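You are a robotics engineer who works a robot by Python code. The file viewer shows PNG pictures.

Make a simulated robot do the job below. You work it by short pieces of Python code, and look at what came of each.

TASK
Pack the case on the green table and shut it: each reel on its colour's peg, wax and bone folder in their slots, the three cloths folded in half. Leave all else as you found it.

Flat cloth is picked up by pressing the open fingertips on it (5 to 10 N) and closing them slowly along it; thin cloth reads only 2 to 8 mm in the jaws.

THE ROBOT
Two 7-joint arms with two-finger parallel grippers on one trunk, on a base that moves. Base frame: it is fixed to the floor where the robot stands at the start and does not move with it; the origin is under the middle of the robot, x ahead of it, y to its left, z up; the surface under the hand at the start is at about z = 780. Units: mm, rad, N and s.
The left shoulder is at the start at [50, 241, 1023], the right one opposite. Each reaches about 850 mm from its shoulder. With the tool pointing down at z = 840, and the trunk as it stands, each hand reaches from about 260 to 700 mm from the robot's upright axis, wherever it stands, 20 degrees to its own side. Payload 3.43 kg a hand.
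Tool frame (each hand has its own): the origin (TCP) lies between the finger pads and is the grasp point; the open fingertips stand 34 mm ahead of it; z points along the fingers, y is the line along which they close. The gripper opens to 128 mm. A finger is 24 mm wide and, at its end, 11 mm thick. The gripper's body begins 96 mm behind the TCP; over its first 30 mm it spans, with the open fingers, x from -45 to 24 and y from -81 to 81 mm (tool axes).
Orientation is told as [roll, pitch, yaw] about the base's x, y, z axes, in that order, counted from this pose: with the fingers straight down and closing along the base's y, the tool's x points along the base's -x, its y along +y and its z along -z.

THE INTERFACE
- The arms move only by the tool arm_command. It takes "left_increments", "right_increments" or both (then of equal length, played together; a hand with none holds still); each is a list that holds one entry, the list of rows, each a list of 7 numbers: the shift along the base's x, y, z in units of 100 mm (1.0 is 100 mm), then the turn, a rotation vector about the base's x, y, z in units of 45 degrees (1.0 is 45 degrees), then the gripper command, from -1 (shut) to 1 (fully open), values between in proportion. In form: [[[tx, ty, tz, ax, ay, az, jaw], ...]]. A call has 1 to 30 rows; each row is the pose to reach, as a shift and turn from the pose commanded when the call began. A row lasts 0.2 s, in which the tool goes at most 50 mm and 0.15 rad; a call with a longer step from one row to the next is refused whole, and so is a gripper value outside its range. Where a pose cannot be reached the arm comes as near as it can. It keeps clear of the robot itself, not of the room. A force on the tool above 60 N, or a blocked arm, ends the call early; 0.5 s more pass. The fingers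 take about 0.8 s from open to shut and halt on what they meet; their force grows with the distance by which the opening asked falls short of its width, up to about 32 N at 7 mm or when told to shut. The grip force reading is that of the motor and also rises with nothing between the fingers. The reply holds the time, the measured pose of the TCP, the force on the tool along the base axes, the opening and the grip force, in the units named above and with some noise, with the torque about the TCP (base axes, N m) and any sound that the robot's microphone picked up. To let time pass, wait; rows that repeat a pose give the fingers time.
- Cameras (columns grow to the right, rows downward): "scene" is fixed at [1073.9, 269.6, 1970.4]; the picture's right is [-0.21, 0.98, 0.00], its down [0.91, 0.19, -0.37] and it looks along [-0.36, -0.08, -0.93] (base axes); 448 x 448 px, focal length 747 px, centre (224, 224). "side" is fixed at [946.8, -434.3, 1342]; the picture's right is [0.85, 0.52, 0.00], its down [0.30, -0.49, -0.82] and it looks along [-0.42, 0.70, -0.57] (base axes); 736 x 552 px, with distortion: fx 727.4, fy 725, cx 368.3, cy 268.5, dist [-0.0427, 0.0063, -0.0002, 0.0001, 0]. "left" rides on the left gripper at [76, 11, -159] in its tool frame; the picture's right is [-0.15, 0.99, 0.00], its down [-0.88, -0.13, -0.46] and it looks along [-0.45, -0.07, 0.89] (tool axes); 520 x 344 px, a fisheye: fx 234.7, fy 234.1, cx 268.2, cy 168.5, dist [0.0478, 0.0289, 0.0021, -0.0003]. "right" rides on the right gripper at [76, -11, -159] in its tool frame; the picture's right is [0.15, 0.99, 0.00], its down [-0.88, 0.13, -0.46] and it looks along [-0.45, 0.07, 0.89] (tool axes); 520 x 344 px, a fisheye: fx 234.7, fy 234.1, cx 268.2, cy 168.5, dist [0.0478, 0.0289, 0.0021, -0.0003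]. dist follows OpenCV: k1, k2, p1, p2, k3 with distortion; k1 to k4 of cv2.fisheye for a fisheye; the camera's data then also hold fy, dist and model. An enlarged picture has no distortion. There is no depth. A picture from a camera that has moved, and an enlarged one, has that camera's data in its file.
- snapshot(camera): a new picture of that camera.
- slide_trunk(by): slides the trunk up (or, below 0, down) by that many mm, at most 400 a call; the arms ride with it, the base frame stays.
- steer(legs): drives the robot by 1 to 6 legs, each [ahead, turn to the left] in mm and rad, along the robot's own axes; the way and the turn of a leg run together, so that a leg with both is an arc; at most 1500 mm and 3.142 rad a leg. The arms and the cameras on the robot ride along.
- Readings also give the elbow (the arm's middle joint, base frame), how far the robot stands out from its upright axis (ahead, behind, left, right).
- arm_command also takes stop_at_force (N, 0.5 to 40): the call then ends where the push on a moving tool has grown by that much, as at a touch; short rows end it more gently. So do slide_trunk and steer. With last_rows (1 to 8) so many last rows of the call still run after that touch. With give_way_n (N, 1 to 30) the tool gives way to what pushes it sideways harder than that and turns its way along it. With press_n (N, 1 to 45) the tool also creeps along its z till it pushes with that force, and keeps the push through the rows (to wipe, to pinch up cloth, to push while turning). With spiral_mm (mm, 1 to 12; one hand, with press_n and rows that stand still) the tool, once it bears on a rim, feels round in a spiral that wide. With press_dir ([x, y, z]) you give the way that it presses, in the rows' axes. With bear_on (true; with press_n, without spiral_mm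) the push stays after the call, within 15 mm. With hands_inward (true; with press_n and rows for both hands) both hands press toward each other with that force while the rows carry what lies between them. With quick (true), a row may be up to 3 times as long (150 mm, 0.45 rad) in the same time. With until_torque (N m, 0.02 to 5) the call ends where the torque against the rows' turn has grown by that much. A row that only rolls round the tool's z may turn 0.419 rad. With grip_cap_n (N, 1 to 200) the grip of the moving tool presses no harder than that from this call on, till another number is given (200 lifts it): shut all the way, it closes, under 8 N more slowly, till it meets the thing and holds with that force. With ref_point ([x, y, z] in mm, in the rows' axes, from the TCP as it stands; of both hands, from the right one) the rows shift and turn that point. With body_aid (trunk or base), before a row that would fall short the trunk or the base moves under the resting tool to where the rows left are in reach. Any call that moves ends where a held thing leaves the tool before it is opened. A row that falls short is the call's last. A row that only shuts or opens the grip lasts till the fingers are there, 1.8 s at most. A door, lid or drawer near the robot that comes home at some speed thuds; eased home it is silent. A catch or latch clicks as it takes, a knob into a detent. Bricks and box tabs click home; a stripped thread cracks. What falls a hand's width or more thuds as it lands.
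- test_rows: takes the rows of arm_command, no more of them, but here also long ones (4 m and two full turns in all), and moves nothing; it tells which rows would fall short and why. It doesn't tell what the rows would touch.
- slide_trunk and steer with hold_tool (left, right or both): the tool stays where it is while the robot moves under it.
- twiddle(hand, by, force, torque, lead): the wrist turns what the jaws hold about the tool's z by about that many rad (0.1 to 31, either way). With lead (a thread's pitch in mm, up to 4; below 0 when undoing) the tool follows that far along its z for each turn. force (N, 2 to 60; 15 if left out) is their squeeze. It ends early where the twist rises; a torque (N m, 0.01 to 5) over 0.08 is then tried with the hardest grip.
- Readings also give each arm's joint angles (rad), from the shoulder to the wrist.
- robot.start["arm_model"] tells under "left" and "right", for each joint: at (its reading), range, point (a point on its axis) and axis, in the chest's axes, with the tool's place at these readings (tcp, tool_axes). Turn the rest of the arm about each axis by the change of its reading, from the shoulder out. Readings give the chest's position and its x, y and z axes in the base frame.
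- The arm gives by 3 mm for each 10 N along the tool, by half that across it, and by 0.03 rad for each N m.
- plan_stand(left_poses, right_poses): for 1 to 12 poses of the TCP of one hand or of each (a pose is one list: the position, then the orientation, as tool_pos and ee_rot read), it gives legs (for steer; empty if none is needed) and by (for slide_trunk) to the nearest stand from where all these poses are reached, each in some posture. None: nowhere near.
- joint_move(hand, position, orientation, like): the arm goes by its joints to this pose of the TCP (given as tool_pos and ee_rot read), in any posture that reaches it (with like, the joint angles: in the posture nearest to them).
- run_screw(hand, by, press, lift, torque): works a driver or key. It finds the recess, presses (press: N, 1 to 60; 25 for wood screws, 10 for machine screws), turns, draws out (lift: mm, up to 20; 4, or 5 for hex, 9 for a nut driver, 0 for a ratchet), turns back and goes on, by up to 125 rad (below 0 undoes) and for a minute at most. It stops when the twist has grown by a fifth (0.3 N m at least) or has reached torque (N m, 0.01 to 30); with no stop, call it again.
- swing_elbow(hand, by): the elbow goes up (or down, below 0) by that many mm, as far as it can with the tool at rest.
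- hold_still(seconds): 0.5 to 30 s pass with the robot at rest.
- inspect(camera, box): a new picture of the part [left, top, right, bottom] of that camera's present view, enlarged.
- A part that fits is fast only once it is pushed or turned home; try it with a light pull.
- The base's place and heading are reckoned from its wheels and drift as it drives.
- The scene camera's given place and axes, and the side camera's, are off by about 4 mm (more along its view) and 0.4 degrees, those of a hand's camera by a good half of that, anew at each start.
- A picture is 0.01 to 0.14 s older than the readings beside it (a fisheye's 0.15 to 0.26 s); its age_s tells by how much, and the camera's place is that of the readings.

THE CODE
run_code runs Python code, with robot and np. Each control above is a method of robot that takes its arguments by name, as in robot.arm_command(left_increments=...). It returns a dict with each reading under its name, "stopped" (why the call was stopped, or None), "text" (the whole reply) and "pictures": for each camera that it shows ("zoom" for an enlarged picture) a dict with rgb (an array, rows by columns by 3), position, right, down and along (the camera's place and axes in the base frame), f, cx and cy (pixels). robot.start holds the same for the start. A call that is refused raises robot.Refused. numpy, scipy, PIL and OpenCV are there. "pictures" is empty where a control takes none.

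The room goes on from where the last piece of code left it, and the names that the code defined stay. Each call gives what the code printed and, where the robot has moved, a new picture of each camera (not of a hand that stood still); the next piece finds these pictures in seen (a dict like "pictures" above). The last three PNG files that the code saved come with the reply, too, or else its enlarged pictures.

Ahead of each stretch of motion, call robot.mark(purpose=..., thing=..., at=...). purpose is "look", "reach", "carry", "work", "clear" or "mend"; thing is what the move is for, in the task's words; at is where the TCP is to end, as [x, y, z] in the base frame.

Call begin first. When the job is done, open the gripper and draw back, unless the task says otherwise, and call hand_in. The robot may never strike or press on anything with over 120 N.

Request:
begin()

```text
The code runs in /workdir/runs/start0.
time: 0.0
left_tool_pos: [443.0, 351.2, 930.7]
left_ee_rot: [0.004, -0.002, -0.002]
left_contact_force: [0.0, 0.0, 0.0]
left_moment: [0.0, 0.0, 0.0]
left_gripper_width: 128.0
left_gripper_force: 0.1
left_joint angles: [2.217, 1.061, -1.96, 1.702, 1.892, -1.716, 0.602]
left_elbow: [188.0, 503.0, 1116.9]
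right_tool_pos: [431.1, -89.1, 968.9]
right_ee_rot: [0.0, 0.0, 0.0]
right_contact_force: [0.0, 0.0, 0.0]
right_moment: [0.0, 0.0, 0.0]
right_gripper_width: 128.0
right_gripper_force: 0.0
right_joint angles: [2.046, 0.45, -1.609, 1.623, -1.133, 1.714, -1.944]
right_elbow: [306.0, -358.0, 1154.0]
trunk travel left (down, up): [-194.0, 207.0]
robot x, y, heading: [-5.0, 0.8, 0.004]
stands out: [490.0, 280.0, 570.0, 420.0]
chest position: [-0.0, -0.0, 1022.8]
chest axes: [[1.0, 0.0, 0.0], [0.0, 1.0, 0.0], [0.0, 0.0, 1.0]]
at 0 s; pictures: scene, right, left, side
```

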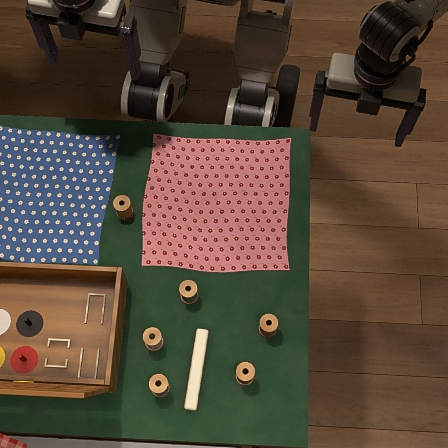

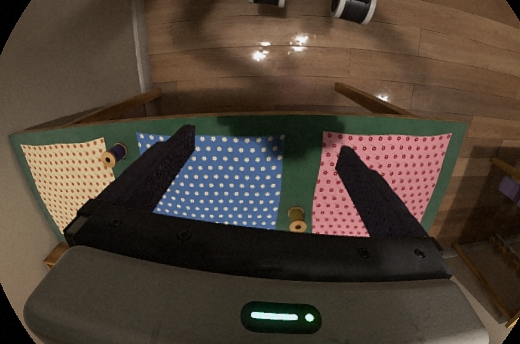

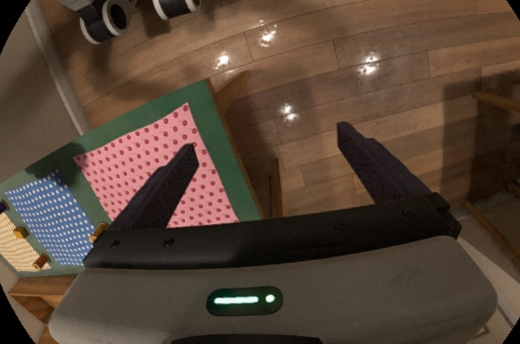

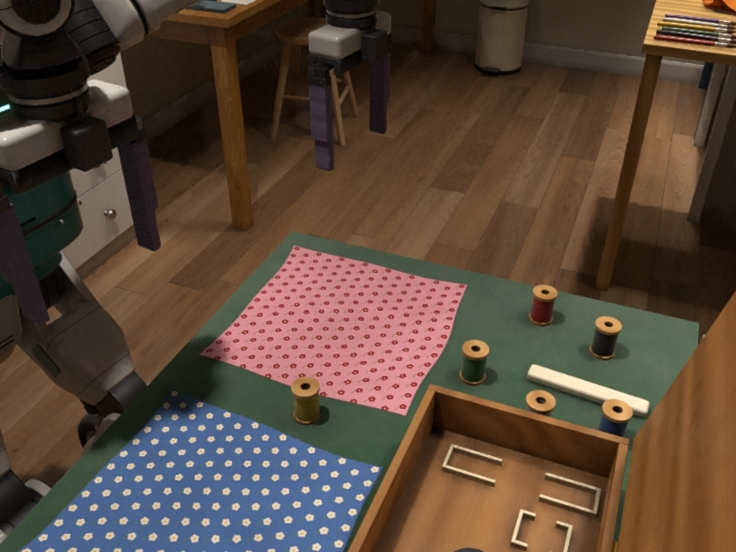

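```python
import numpy as np, cv2, time, os
from PIL import Image
print(robot.start.keys())
print({k:(v if k not in('rgb',) else v.shape) for k,v in robot.start['pictures']['scene'].items()})
print({k:(v if k not in('rgb',) else v.shape) for k,v in robot.start['pictures']['right'].items()})
print(robot.start['arm_model'])
def sv(p,name,scale=1):
    im=Image.fromarray(p['rgb'] if isinstance(p,dict) else p)
    if scale!=1: im=im.resize((int(im.width*scale),int(im.height*scale)),Image.BICUBIC)
    im.save(name)
r=robot.inspect(camera='scene',box=[0,240,200,440]); print(r['text']); z1=r['pictures']['zoom']; sv(z1,'a.png')
print({k:(v if k not in('rgb',) else v.shape) for k,v in z1.items()})
r=robot.inspect(camera='scene',box=[100,230,320,450-2]); z2=r['pictures']['zoom']; sv(z2,'b.png')
r=robot.inspect(camera='right',box=[0,90,260,300]); z3=r['pictures']['zoom']; sv(z3,'c.png')
```

```text
dict_keys(['stopped', 'text', 'time', 'left_tool_pos', 'left_ee_rot', 'left_contact_force', 'left_moment', 'left_gripper_width', 'left_gripper_force', 'left_joint angles', 'left_elbow', 'right_tool_pos', 'right_ee_rot', 'right_contact_force', 'right_moment', 'right_gripper_width', 'right_gripper_force', 'right_joint angles', 'right_elbow', 'trunk travel left (down, up)', 'robot x, y, heading', 'stands out', 'chest position', 'chest axes', 'pictures', 'arm_model'])
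{'position': array([1073.9,  269.6, 1970.4]), 'right': array([-0.2087,  0.978 ,  0.    ]), 'down': array([ 0.9084,  0.1938, -0.3703]), 'along': array([-0.3622, -0.0773, -0.9289]), 'f': 747.1, 'cx': 224.0, 'cy': 224.0, 'age_s': 0.1, 'rgb': (448, 448, 3)}
{'position': array([ 354.7, -100.9, 1128.8]), 'right': array([-1.446e-01,  9.894e-01,  3.000e-04]), 'down': array([0.8804, 0.1286, 0.4564]), 'along': array([ 0.4516,  0.0663, -0.8897]), 'f': 234.7, 'cx': 268.2, 'cy': 168.5, 'fy': 234.1, 'dist': array([ 0.0478,  0.0289,  0.0021, -0.0003]), 'model': 'fisheye', 'age_s': 0.209, 'rgb': (344, 520, 3)}
{'left': {'at': [2.21709, 1.06168, -1.96035, 1.70205, 1.89159, -1.71496, 0.60127], 'range': [[-1.15192, 2.96706], [-0.40143, 2.56563], [-2.56563, 2.56563], [0.03491, 2.51327], [-2.86234, 2.86234], [-2.00713, 2.00713], [-3.00197, 3.00197]], 'point': [[50.0, 176.7, 0.0], [50.0, 241.1, 0.0], [86.2, 322.4, 27.3], [188.1, 502.8, 94.7], [276.4, 465.0, 114.7], [442.6, 350.5, 143.9], [442.7, 350.7, 88.9]], 'axis': [[0.0, -1.0, 0.0], [-0.6022, 0.0, 0.7984], [-0.3892, -0.8731, -0.2935], [0.2924, 0.1851, -0.9382], [-0.8151, 0.5614, -0.1433], [-0.5669, -0.8238, -0.0031], [-0.0013, -0.0028, 1.0]], 'slides': [False, False, False, False, False, False, False], 'tcp': [443.0, 351.2, -92.1], 'tool_axes': [[-1.0, 0.0014, -0.0013], [0.0013, 1.0, 0.0028], [0.0013, 0.0028, -1.0]]}, 'right': {'at': [2.04518, 0.44995, -1.6085, 1.62351, -1.13289, 1.71374, -1.94412], 'range': [[-1.15192, 2.96706], [-0.40143, 2.56563], [-2.56563, 2.56563], [0.03491, 2.51327], [-2.86234, 2.86234], [-2.00713, 2.00713], [-3.00197, 3.00197]], 'point': [[50.0, -176.8, 0.0], [50.0, -241.2, 0.0], [124.5, -281.6, 38.3], [306.4, -358.0, 130.8], [357.5, -277.2, 153.0], [431.1, -89.3, 182.1], [431.1, -89.2, 127.1]], 'axis': [[0.0, -1.0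, 0.0], [0.4569, 0.0, -0.8895], [0.801, -0.4349, 0.4114], [-0.4419, 0.034, 0.8964], [0.361, 0.9215, 0.143], [-0.9311, 0.3648, 0.0003], [-0.0001, 0.0006, -1.0]], 'slides': [False, False, False, False, False, False, False], 'tcp': [431.1, -89.1, -53.9], 'tool_axes': [[-1.0, 0.0001, 0.0001], [0.0001, 1.0, 0.0006], [-0.0001, 0.0006, -1.0]]}}
2.24 times; it has an f, cx and cy of its own
{'position': array([1073.9,  269.6, 1970.4]), 'right': array([-0.2087,  0.978 ,  0.    ]), 'down': array([ 0.9084,  0.1938, -0.3703]), 'along': array([-0.3622, -0.0773, -0.9289]), 'f': 1673.5, 'cx': 501.8, 'cy': -35.8, 'age_s': 0.1, 'rgb': (448, 448, 3)}
at 0 s; pictures: a.png, b.png, c.png
```

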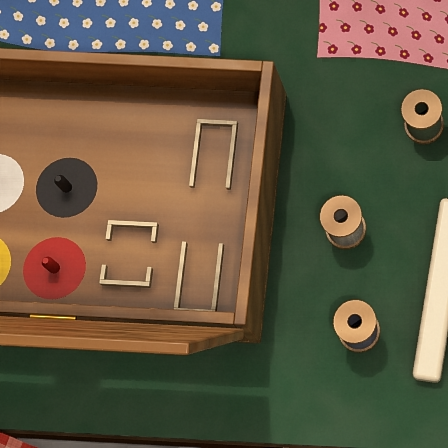

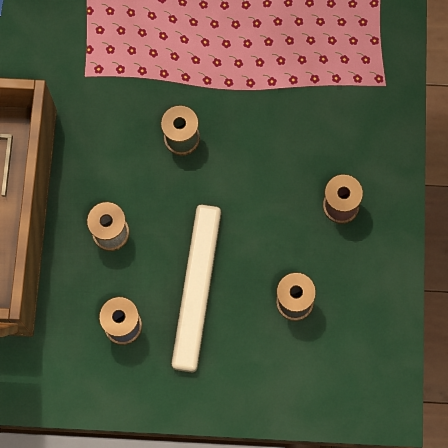

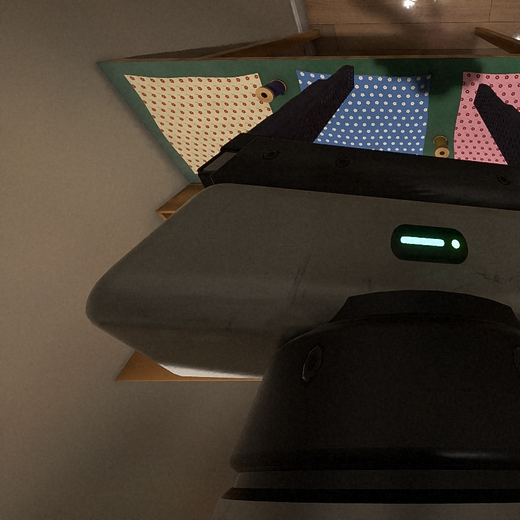

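```python
r=robot.inspect(camera='left',box=[0,150,140,330]); z1=r['pictures']['zoom']; sv(z1,'a.png',2)
r=robot.inspect(camera='side',box=[400,260,736,552]); z2=r['pictures']['zoom']; sv(z2,'b.png',1.5)
r=robot.inspect(camera='right',box=[0,110,180,290]); z3=r['pictures']['zoom']; sv(z3,'c.png',2)
for z in (z1,z2,z3):print({k:(v if k not in('rgb',) else v.shape) for k,v in z.items()})
```

```text
{'position': array([ 367.6,  362.4, 1089.2]), 'right': array([0.1494, 0.9887, 0.003 ]), 'down': array([ 0.8791, -0.1342,  0.4572]), 'along': array([ 0.4525, -0.0657, -0.8894]), 'f': 229.6, 'cx': 492.1, 'cy': 27.5, 'age_s': 0.256, 'rgb': (520, 520, 3)}
{'position': array([ 946.8, -434.3, 1342. ]), 'right': array([0.8549, 0.5187, 0.    ]), 'down': array([ 0.2977, -0.4906, -0.819 ]), 'along': array([-0.4248,  0.7002, -0.5738]), 'f': 1343.4, 'cx': 13.3, 'cy': 15.7, 'age_s': 0.094, 'rgb': (550, 736, 3)}
{'position': array([ 354.7, -100.9, 1128.8]), 'right': array([-1.446e-01,  9.894e-01,  3.000e-04]), 'down': array([0.8804, 0.1286, 0.4564]), 'along': array([ 0.4516,  0.0663, -0.8897]), 'f': 205.3, 'cx': 440.0, 'cy': 79.6, 'age_s': 0.209, 'rgb': (520, 520, 3)}
at 0 s; pictures: a.png, b.png, c.png
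```

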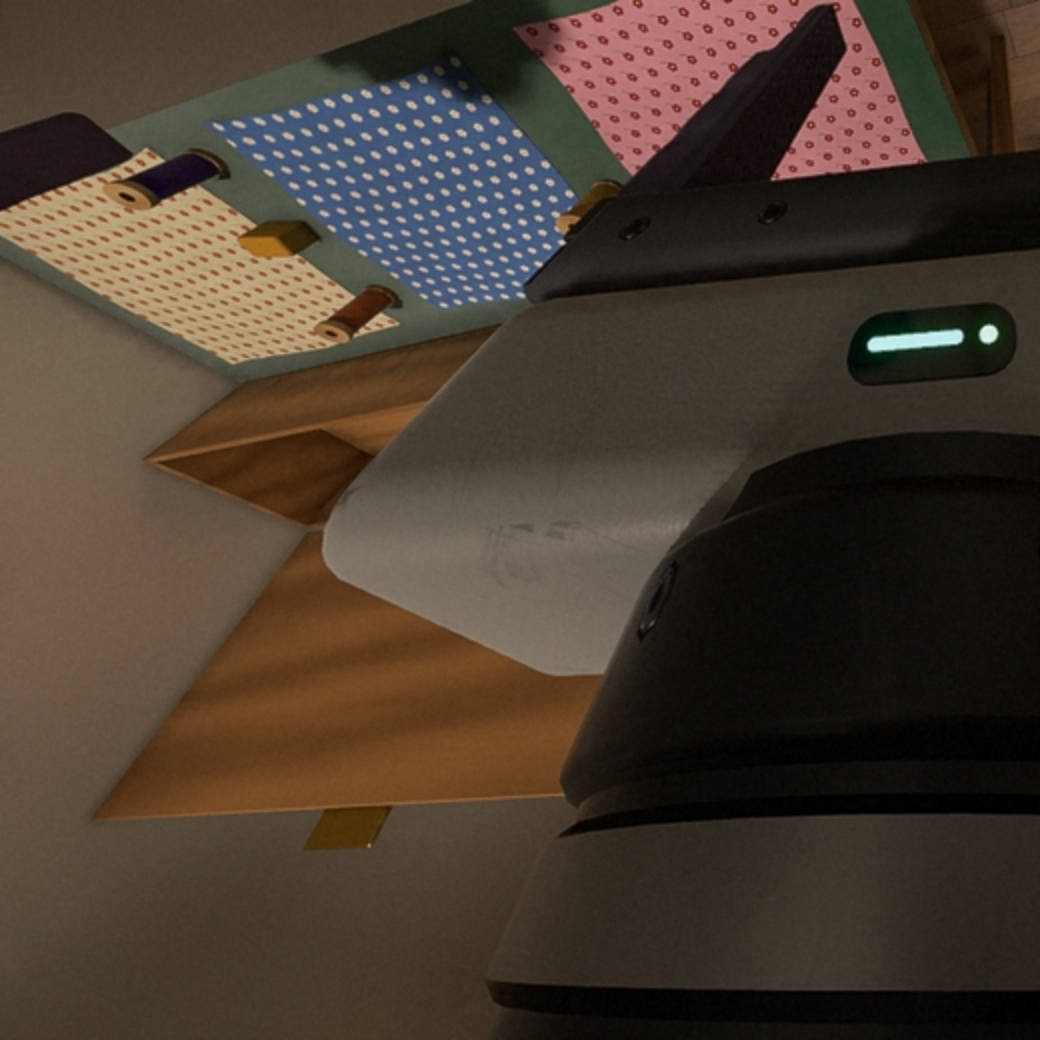

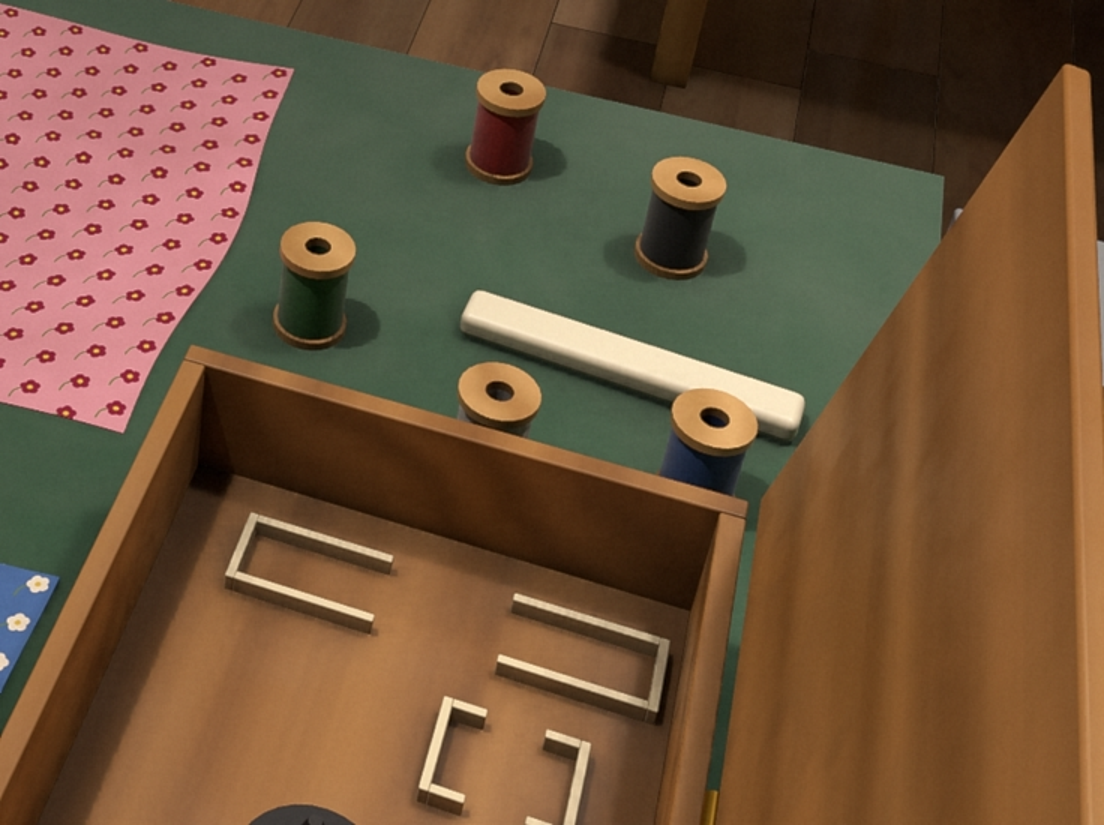

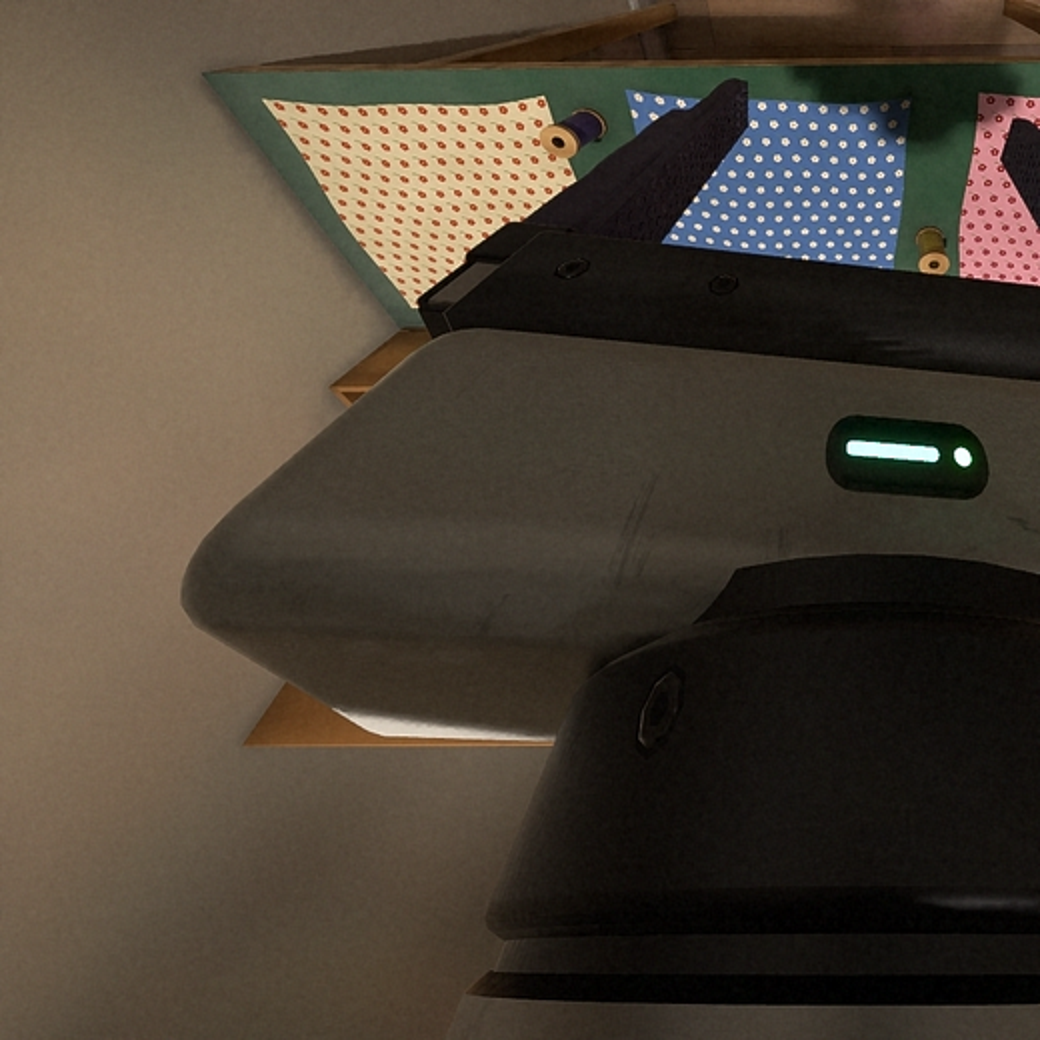

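```python
def ray(p,u,v):
    f=p['f']; fy=p.get('fy',f); K=np.array([[f,0,p['cx']],[0,fy,p['cy']],[0,0,1.]])
    if 'dist' in p and p.get('model')=='fisheye':
        x,y=cv2.fisheye.undistortPoints(np.array([[[u,v]]],float),K,np.array(p['dist'],float)).ravel()
    elif 'dist' in p:
        x,y=cv2.undistortPoints(np.array([[[u,v]]],float),K,np.array(p['dist'],float)).ravel()
    else: x,y=(u-p['cx'])/f,(v-p['cy'])/fy
    d=x*np.array(p['right'])+y*np.array(p['down'])+np.array(p['along'])
    return np.array(p['position'],float),d/np.linalg.norm(d)
def onz(p,u,v,z):
    o,d=ray(p,u,v); return o+d*(z-o[2])/d[2]
def proj(p,P):
    P=np.atleast_2d(np.array(P,float))-np.array(p['position'])
    X=P@np.array(p['right']);Y=P@np.array(p['down']);Z=P@np.array(p['along'])
    f=p['f']; fy=p.get('fy',f)
    if p.get('model')=='fisheye':
        r=np.hypot(X,Y); th=np.arctan2(r,Z); k=p['dist']
        td=th*(1+k[0]*th**2+k[1]*th**4+k[2]*th**6+k[3]*th**8); s=td/np.maximum(r,1e-9)
        x,y=X*s,Y*s
        x=np.where(th>1.45,1e4,x)
    else:
        x,y=X/Z,Y/Z
        x=np.where(Z<=1,1e4,x)
        if 'dist' in p:
            k1,k2,p1,p2,k3=p['dist']; r2=x*x+y*y; g=1+k1*r2+k2*r2**2+k3*r2**3
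            x,y=x*g+2*p1*x*y+p2*(r2+2*x*x), y*g+p1*(r2+2*y*y)+2*p2*x*y
    return np.stack([x*f+p['cx'],y*fy+p['cy']],-1)
def tri(*obs):
    A=np.zeros((3,3));b=np.zeros(3);R=[]
    for p,u,v in obs:
        o,d=ray(p,u,v);M=np.eye(3)-np.outer(d,d);A+=M;b+=M@o;R.append((o,d))
    X=np.linalg.solve(A,b)
    return X,[float(np.linalg.norm(np.cross(X-o,d))) for o,d in R]
def ortho(p,z,xr,yr,s=1.0,grid=50,name=None):
    # top-down: up = +x, left = +y
    xs=np.arange(xr[1],xr[0],-1/s); ys=np.arange(yr[1],yr[0],-1/s)
    X,Y=np.meshgrid(xs,ys,indexing='ij')
    uv=proj(p,np.stack([X.ravel(),Y.ravel(),np.full(X.size,z)],-1)).reshape(X.shape+(2,)).astype(np.float32)
    im=cv2.remap(p['rgb'],uv[...,0],uv[...,1],cv2.INTER_CUBIC).copy()
    if grid:
        ov=im.copy()
        for x in range(int(np.ceil(xr[0]/grid))*grid,int(xr[1])+1,grid):
            r=int(round((xr[1]-x)*s)); cv2.line(ov,(0,r),(im.shape[1],r),(255,255,255),1); cv2.putText(im,str(x),(0,r-2),0,0.4,(255,255,0),1);cv2.putText(ov,str(x),(0,r-2),0,0.4,(255,255,0),1)
        for y in range(int(np.ceil(yr[0]/grid))*grid,int(yr[1])+1,grid):
            c=int(round((yr[1]-y)*s)); cv2.line(ov,(c,0),(c,im.shape[0]),(255,255,255),1); cv2.putText(im,str(y),(c+2,12),0,0.4,(255,255,0),1);cv2.putText(ov,str(y),(c+2,12),0,0.4,(255,255,0),1)
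        im=cv2.addWeighted(im,0.72,ov,0.28,0)
    if name: Image.fromarray(im).save(name)
    return im
S=robot.start['pictures']
ortho(S['scene'],780,(300,950),(-650,400),1.1,name='a.png')
ortho(S['right'],780,(300,950),(-650,400),1.1,name='b.png')
ortho(S['side'],780,(300,950),(-650,400),1.1,name='c.png');
```

```text
at 0 s; pictures: a.png, b.png, c.png
```

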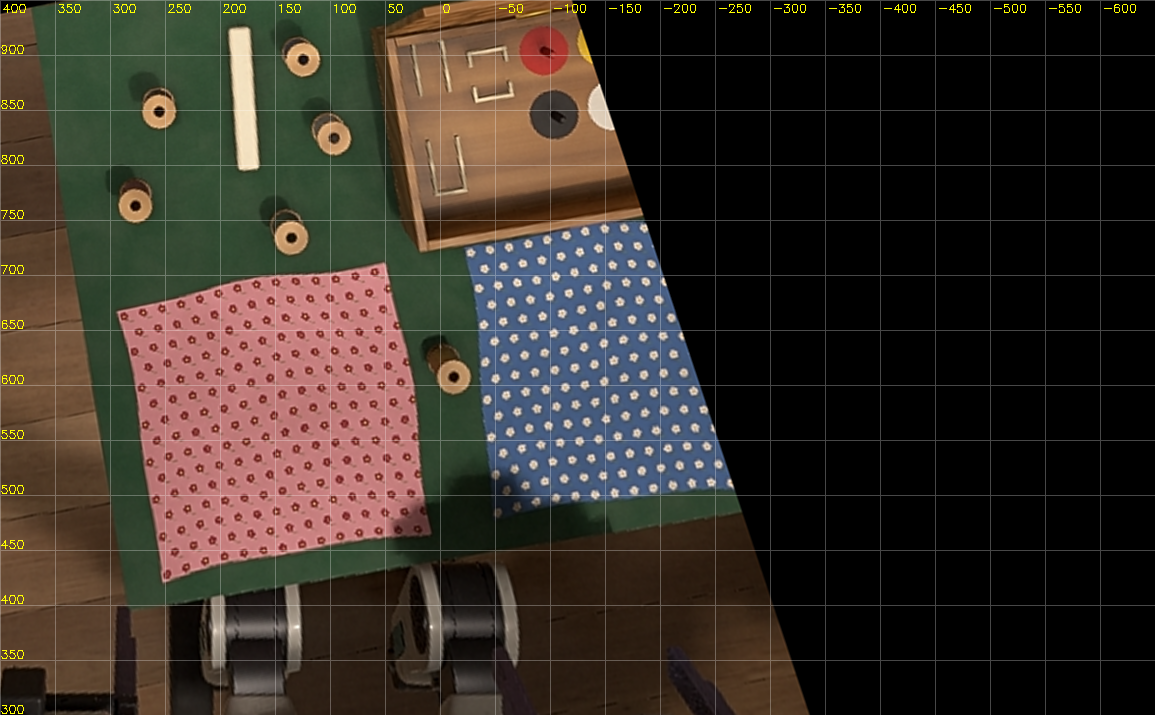

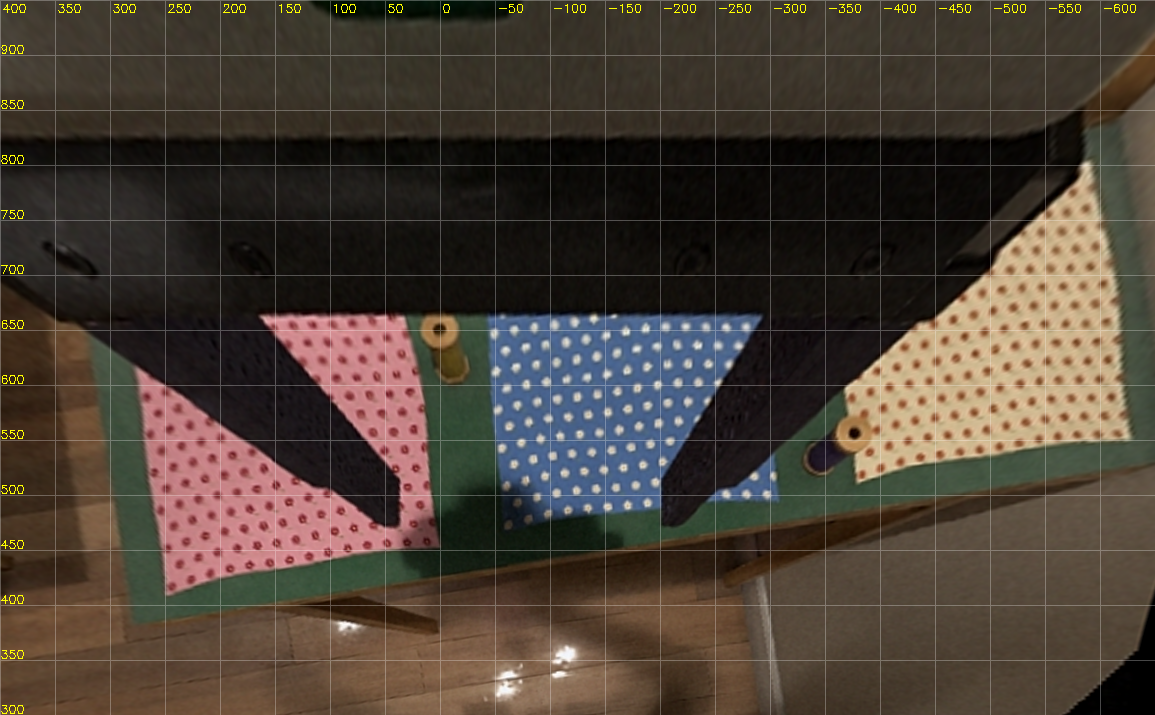

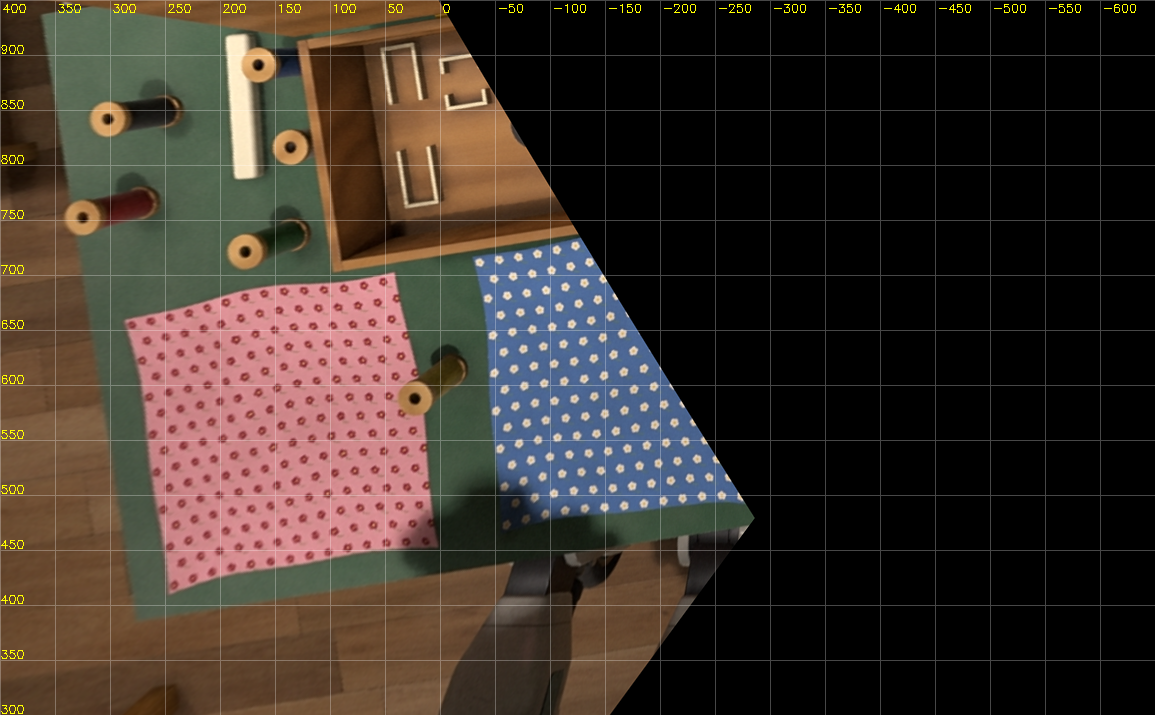

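```python
r=robot.inspect(camera='scene',box=[80,0,340,200]); z1=r['pictures']['zoom']; sv(z1,'a.png',2)
r=robot.inspect(camera='side',box=[0,150,330,552]); z2=r['pictures']['zoom']; sv(z2,'b.png',1.2)
r=robot.inspect(camera='right',box=[120,0,440,140]); z3=r['pictures']['zoom']; sv(z3,'c.png',2)
for z in (0,100,300,500):
    print(z,onz(S['scene'],150,120,z).round(),onz(S['scene'],250,125,z).round(),onz(S['scene'],290,100,z).round())
print(onz(S['right'],335,86,0).round(),onz(S['right'],160,92,0).round(), onz(S['right'],355,22,80).round(),onz(S['right'],268,4,80).round())
```

```text
0 [  23. -182.    0.] [-23. 115.   0.] [-133.  217.    0.]
100 [  76. -159.  100.] [ 33. 123. 100.] [-72. 220. 100.]
300 [ 183. -113.  300.] [144. 139. 300.] [ 51. 225. 300.]
500 [290. -68. 500.] [255. 154. 500.] [173. 230. 500.]
[438. 237.   0.] [ 579. -616.    0.] [135. 242.  80.] [ 135. -134.   80.]
at 0 s; pictures: a.png, b.png, c.png
```

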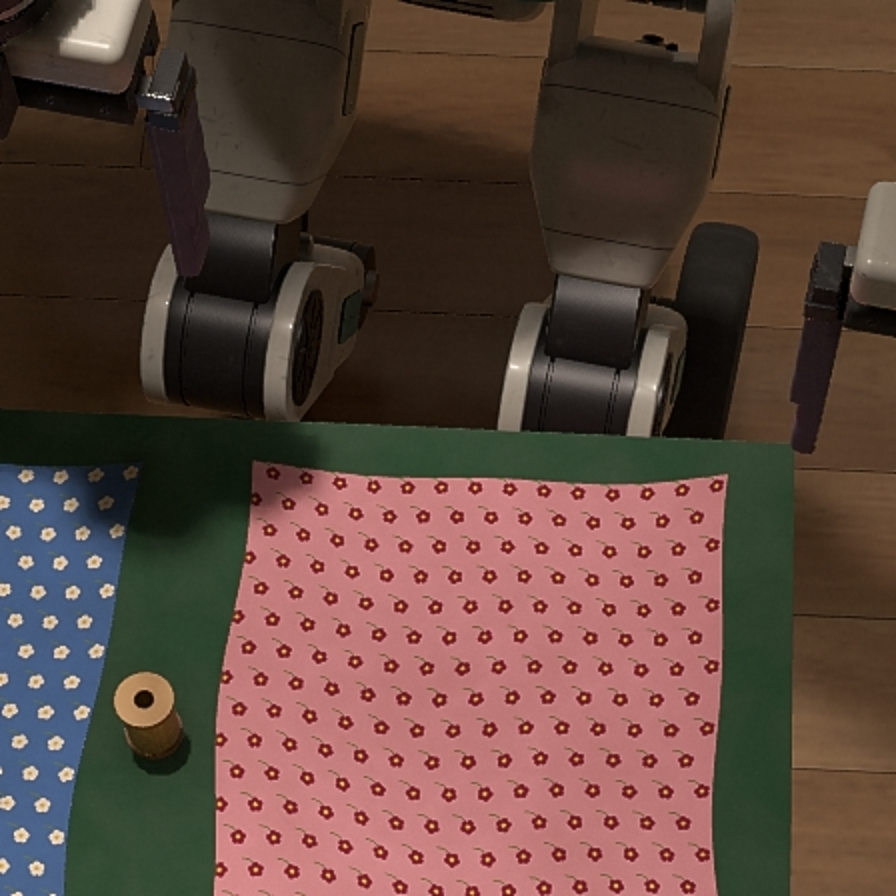

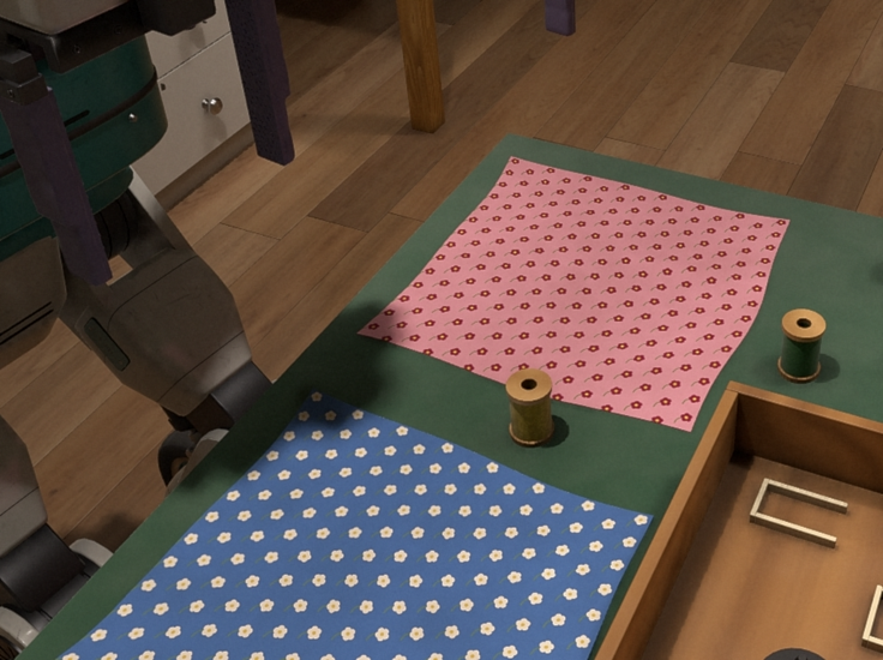

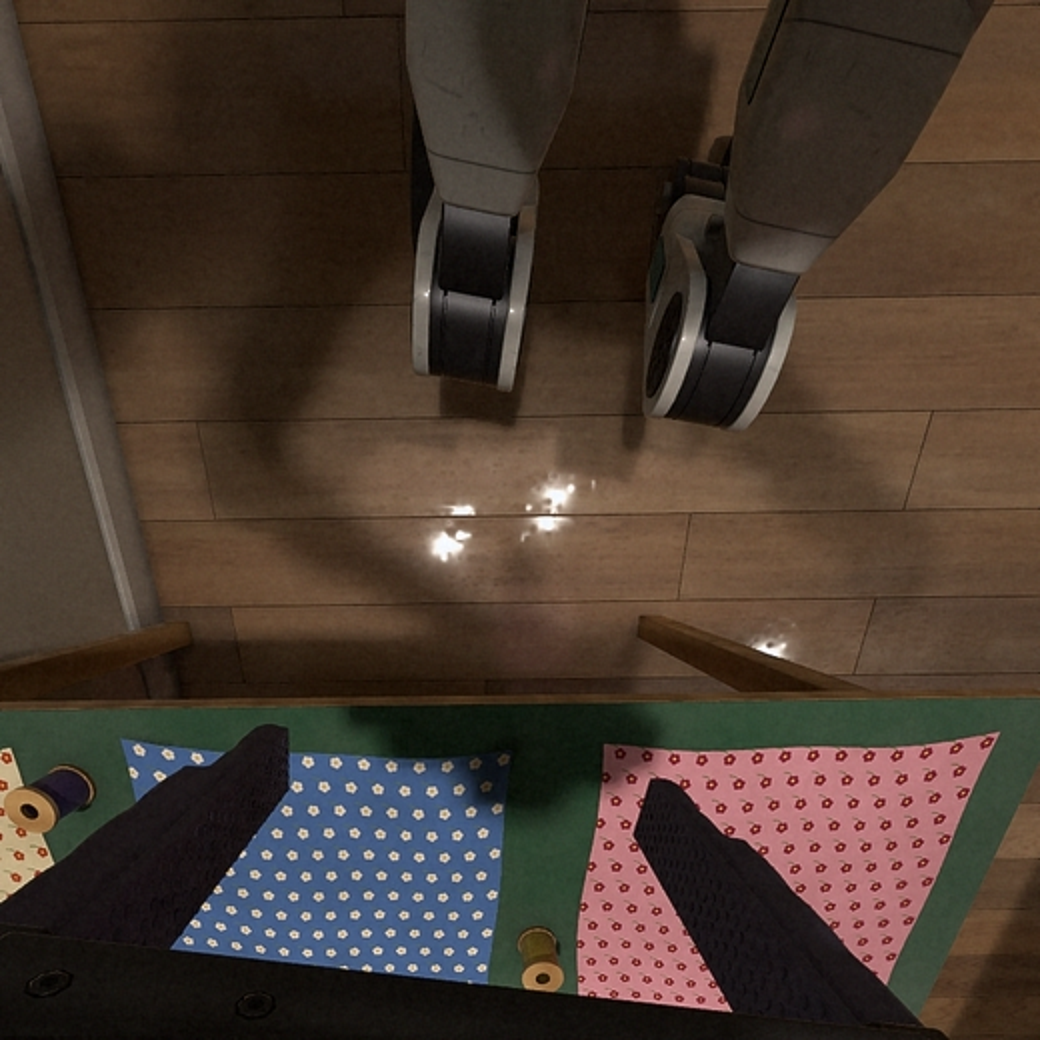

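```python
zl=robot.inspect(camera='left',box=[0,150,140,330])['pictures']['zoom']
zs=robot.inspect(camera='side',box=[400,260,736,552])['pictures']['zoom']
zr=robot.inspect(camera='right',box=[0,110,180,290])['pictures']['zoom']
zc=robot.inspect(camera='scene',box=[0,240,200,440])['pictures']['zoom']
zc2=robot.inspect(camera='scene',box=[100,230,320,448])['pictures']['zoom']
A0=np.radians(9.0)
def uv(P,a=A0):
    P=np.array(P,float); return np.array([P[0]*np.cos(a)+P[1]*np.sin(a),-P[0]*np.sin(a)+P[1]*np.cos(a),*P[2:]])
def show(n,t): print(n,t[0].round(1),'uv',uv(t[0]).round(1),np.round(t[1],1))
show('case RF top',tri((zl,147/2,460/2),(zr,331/2,387/2)))
show('lid R top',tri((zl,94/2,820/2),(zr,243/2,745/2)))
show('purple top',tri((zl,128/2,196/2),(zr,558/2,141/2)))
show('cream NL',tri((zl,148/2,148/2),(zr,545/2,96/2)))
show('blue NR',tri((zl,205/2,122/2),(zr,625/2,90/2)))
show('case LF top',tri((zs,190/1.5,347/1.5),(zc,273,62)))
show('case LB top',tri((zs,746/1.5,505/1.5),(zc,246,326)))
show('lid L top',tri((zs,1072/1.5,66/1.5),(zc,187,346)))
for n,a,b in [('green',(318,246),(179,123)),('red',(511,89),(343,192)),('black',(688,179),(296,292)),('white',(500,391),(106,220)),('blue',(714,418),(119,316))]:
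    show(n,tri((zs,a[0]/1.5,a[1]/1.5),(zc2,*b)))
show('yellow',tri((S['side'],305,385),(S['scene'],121.5,203),(S['right'],298.5,226.5)))
show('pink NL',tri((S['side'],294,246),(S['scene'],291,137),(S['right'],451,133)))
show('pink NR',tri((S['side'],201,354),(S['scene'],153.5,133.5),(S['right'],323,131.5)))
show('pink FL',tri((S['side'],467,285),(S['scene'],289,270)))
show('pink FR',tri((S['side'],406,415),(S['scene'],141.5,267)))
show('slot',tri((zs,253/1.5,514/1.5),(zc,237,121)))
for n,px,z in [('wax',(268,240),800),('orange',(333,332),825),('cream FL',(398,323),780),('cream FR',(230,362),780),('blue FR',(438,308),780),('case RF bottom',(243,381),780)]:
    P=onz(zl,px[0]/2,px[1]/2,z);print(n,P.round(),uv(P).round())
ortho(zl,780,(300,1000),(-750,100),1.2,name='a.png');
```

```text
case RF top [ 836.3 -607.2  853. ] uv [ 731.  -730.5  853. ] [4.5 4.5]
lid R top [1054.2 -567.  1037.5] uv [ 952.5 -724.9 1037.5] [4.7 4.7]
purple top [ 531.2 -344.6  817.2] uv [ 470.7 -423.4  817.2] [3.1 3.1]
cream NL [ 510.8 -379.3  776.2] uv [ 445.2 -454.5  776.2] [3. 3.]
blue NR [ 495.  -308.5  775.4] uv [ 440.7 -382.1  775.4] [3.1 3.1]
case LF top [737.3  32.6 846.1] uv [733.4 -83.1 846.1] [4.5 4.5]
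case LB top [920.8  63.3 844. ] uv [919.4 -81.5 844. ] [3.6 3.6]
lid L top [ 964.1   68.8 1032.1] uv [ 962.9  -82.9 1032.1] [2.7 2.7]
green [740.1 139.3 814.1] uv [752.8  21.8 814.1] [4.1 4.1]
red [768.7 276.9 814.5] uv [802.6 153.3 814.5] [3.4 3.4]
black [852.2 256.8 813.7] uv [881.8 120.3 813.7] [3.5 3.5]
white [828.3 102.  813.2] uv [834.1 -28.8 813.2] [3.5 3.5]
blue [898.  129.7 812.5] uv [907.2 -12.4 812.5] [3.1 3.1]
yellow [617.7  -6.5 817.2] uv [ 609.1 -103.1  817.2] [5.8 5.9 2.2]
pink NL [411.2 252.4 773.8] uv [445.7 185.  773.8] [4.2 4.6 1.5]
pink NR [456.3   5.5 774. ] uv [451.6 -65.9 774. ] [4.9 5.1 2.5]
pink FL [661.4 293.9 773. ] uv [699.2 186.8 773. ] [4.1 4.1]
pink FR [706.1  48.9 771.8] uv [705.1 -62.1 771.8] [5.7 5.7]
slot [774.7  10.4 804.8] uv [ 766.8 -110.9  804.8] [3.8 3.8]
wax [ 601. -315.  800.] [ 545. -405.  800.]
orange [ 697. -300.  825.] [ 642. -405.  825.]
cream FL [ 750. -332.  780.] [ 689. -445.  780.]
cream FR [ 785. -572.  780.] [ 686. -688.  780.]
blue FR [ 734. -272.  780.] [ 682. -384.  780.]
case RF bottom [ 821. -591.  780.] [ 718. -712.  780.]
at 0 s; pictures: a.png
```

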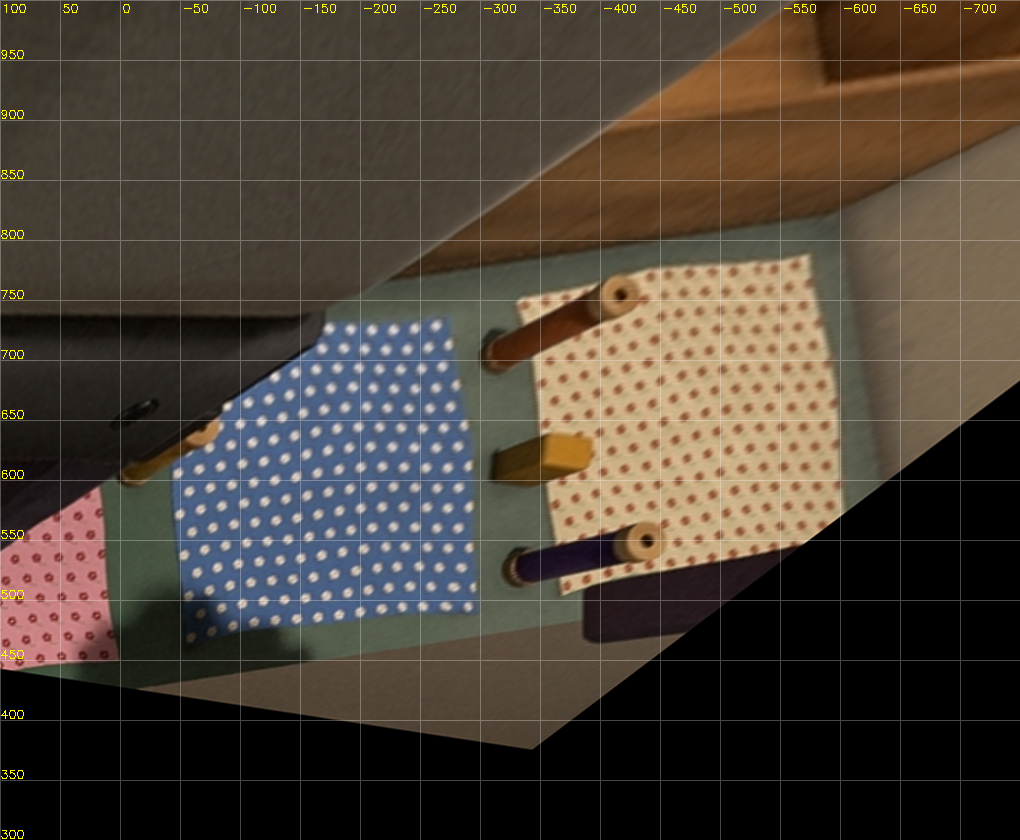

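```python
from scipy.spatial.transform import Rotation as Rot, Slerp
AM=robot.start['arm_model']
R0=np.diag([-1.,1,-1])
def rpy2R(r): return Rot.from_euler('xyz',r).as_matrix()@R0
def R2rpy(R): return Rot.from_matrix(R@R0.T).as_euler('xyz')
def _rod(a,t):
    K=np.array([[0,-a[2],a[1]],[a[2],0,-a[0]],[-a[1],a[0],0]]); return np.eye(3)+np.sin(t)*K+(1-np.cos(t))*K@K
MD={}
for h in ('left','right'):
    m=AM[h]; ax=np.array(m['axis'],float); ax/=np.linalg.norm(ax,axis=1)[:,None]
    MD[h]=dict(ax=ax,pt=np.array(m['point'],float),at=np.array(m['at']),rg=np.array(m['range']),tcp=np.array(m['tcp']),R=Rot.from_matrix(np.array(m['tool_axes']).T).as_matrix())
def fk(h,q):
    m=MD[h];R=np.eye(3);t=np.zeros(3);P=[];A=[]
    for i in range(7):
        P.append(R@m['pt'][i]+t);A.append(R@m['ax'][i])
        Ri=_rod(m['ax'][i],q[i]-m['at'][i]); t=R@(m['pt'][i]-Ri@m['pt'][i])+t; R=R@Ri
    return R@m['tcp']+t,R@m['R'],np.array(P),np.array(A)
def jac(h,q):
    p,R,P,A=fk(h,q); return p,R,P,np.vstack([np.cross(A,p-P).T/1000,A.T])
def ik(h,q,p,R,it=30):
    q=np.array(q,float);rg=MD[h]['rg']
    for _ in range(it):
        pp,RR,P,J=jac(h,q); e=np.r_[(p-pp)/1000,Rot.from_matrix(R@RR.T).as_rotvec()]
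        if np.linalg.norm(e)<1e-5:break
        dq=J.T@np.linalg.solve(J@J.T+1e-5*np.eye(6),e)
        q=np.clip(q+dq*min(1,0.3/np.abs(dq).max()),rg[:,0],rg[:,1])
    return q,np.linalg.norm(e[:3])*1000,np.linalg.norm(e[3:])
def selfmotion(h,q,sgn,n=60,st=0.1):
    p,R,_,_=fk(h,q);out=[];prev=None;q=np.array(q,float);rg=MD[h]['rg']
    for i in range(n):
        _,_,P,J=jac(h,q); v=np.linalg.svd(J)[2][-1]
        if prev is None: v=v*np.sign(v[2])*sgn
        elif v@prev<0: v=-v
        prev=v;qn=q+st*v
        if (qn<rg[:,0]).any() or (qn>rg[:,1]).any():break
        q,a,b=ik(h,qn,p,R); out.append((q.copy(),fk(h,q)[2][3]))
    return out
q0=np.array(robot.start['right_joint angles'])
for s in (1,-1):
    o=selfmotion('right',q0,s)
    for q,e in o[::4]+o[-1:]: print(s,q.round(2),e.round())
# waist radius from the side picture
for px in [(81,215),(78,195),(62,255),(131,100)]:
    o,d=ray(S['side'],*px); t=-(o[:2]@d[:2])/(d[:2]@d[:2]); X=o+t*d; print(px,X.round(),np.hypot(*X[:2]).round())
# wall foot
for px in [(0,45),(60,310),(135,620)]:
    P=onz(z3,px[0]/2,px[1]/2,60);print('skirting',P.round(),uv(P).round())
for px in [(205,74),(300,200),(398,328)]:
    P=onz(zr,px[0]/2,px[1]/2,775);print('table right edge',P.round(),uv(P).round())
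for px in [(205,74),(600,66),(1030,63)]:
    P=onz(zr,px[0]/2,px[1]/2,775);print('table front edge',P.round(),uv(P).round())
```

```text
1 [ 2.    0.45 -1.54  1.62 -1.17  1.76 -1.93] [ 312. -358.  120.]
1 [ 1.8   0.42 -1.29  1.62 -1.32  1.93 -1.87] [ 331. -351.   73.]
1 [ 1.76  0.41 -1.23  1.62 -1.36  1.97 -1.85] [ 336. -347.   61.]
-1 [ 2.09  0.45 -1.67  1.62 -1.09  1.67 -1.96] [ 301. -357.  142.]
-1 [ 2.28  0.41 -1.92  1.62 -0.93  1.52 -2.06] [ 276. -347.  185.]
-1 [ 2.45  0.33 -2.16  1.62 -0.75  1.38 -2.18] [ 249. -325.  224.]
-1 [ 2.6   0.21 -2.38  1.62 -0.54  1.27 -2.34] [ 221. -292.  254.]
-1 [ 2.68  0.11 -2.52  1.62 -0.37  1.21 -2.47] [ 202. -263.  270.]
(81, 215) [ 94. 140. 786.] 169.0
(78, 195) [ 97. 142. 820.] 172.0
(62, 255) [ 67. 109. 722.] 127.0
(131, 100) [174. 209. 961.] 271.0
skirting [-110. -758.   60.] [-228. -732.   60.]
skirting [ 139. -731.   60.] [  23. -743.   60.]
skirting [ 557. -676.   60.] [ 444. -755.   60.]
table right edge [ 537. -671.  775.] [ 425. -747.  775.]
table right edge [ 666. -653.  775.] [ 556. -749.  775.]
table right edge [ 850. -626.  775.] [ 742. -751.  775.]
table front edge [ 537. -671.  775.] [ 425. -747.  775.]
table front edge [ 479. -328.  775.] [ 422. -399.  775.]
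table front edge [423.  40. 775.] [424. -26. 775.]
at 0 s; pictures: none, as the robot has not moved
```

```python
zw=robot.inspect(camera='side',box=[0,0,300,400])['pictures']['zoom']; sv((np.clip((zw['rgb']/255.)**0.6,0,1)*255).astype(np.uint8),'a.png',1.3)
zw2=robot.inspect(camera='left',box=[20,0,280,120])['pictures']['zoom']; sv((np.clip((zw2['rgb']/255.)**0.6,0,1)*255).astype(np.uint8),'b.png',1.5)
# draw circles of radius 150 and 170 about the axis on the side view
im=(np.clip((zw['rgb']/255.)**0.6,0,1)*255).astype(np.uint8).copy()
for rad,col in ((130,(255,0,0)),(170,(0,255,0))):
  for z in (700,800,900):
    t=np.linspace(0,6.29,80); pts=proj(zw,np.stack([rad*np.cos(t),rad*np.sin(t),z+0*t],1))
    cv2.polylines(im,[pts.astype(np.int32)],False,col,1)
sv(im,'c.png',1.3)
```

```text
at 0 s; pictures: a.png, b.png, c.png
```

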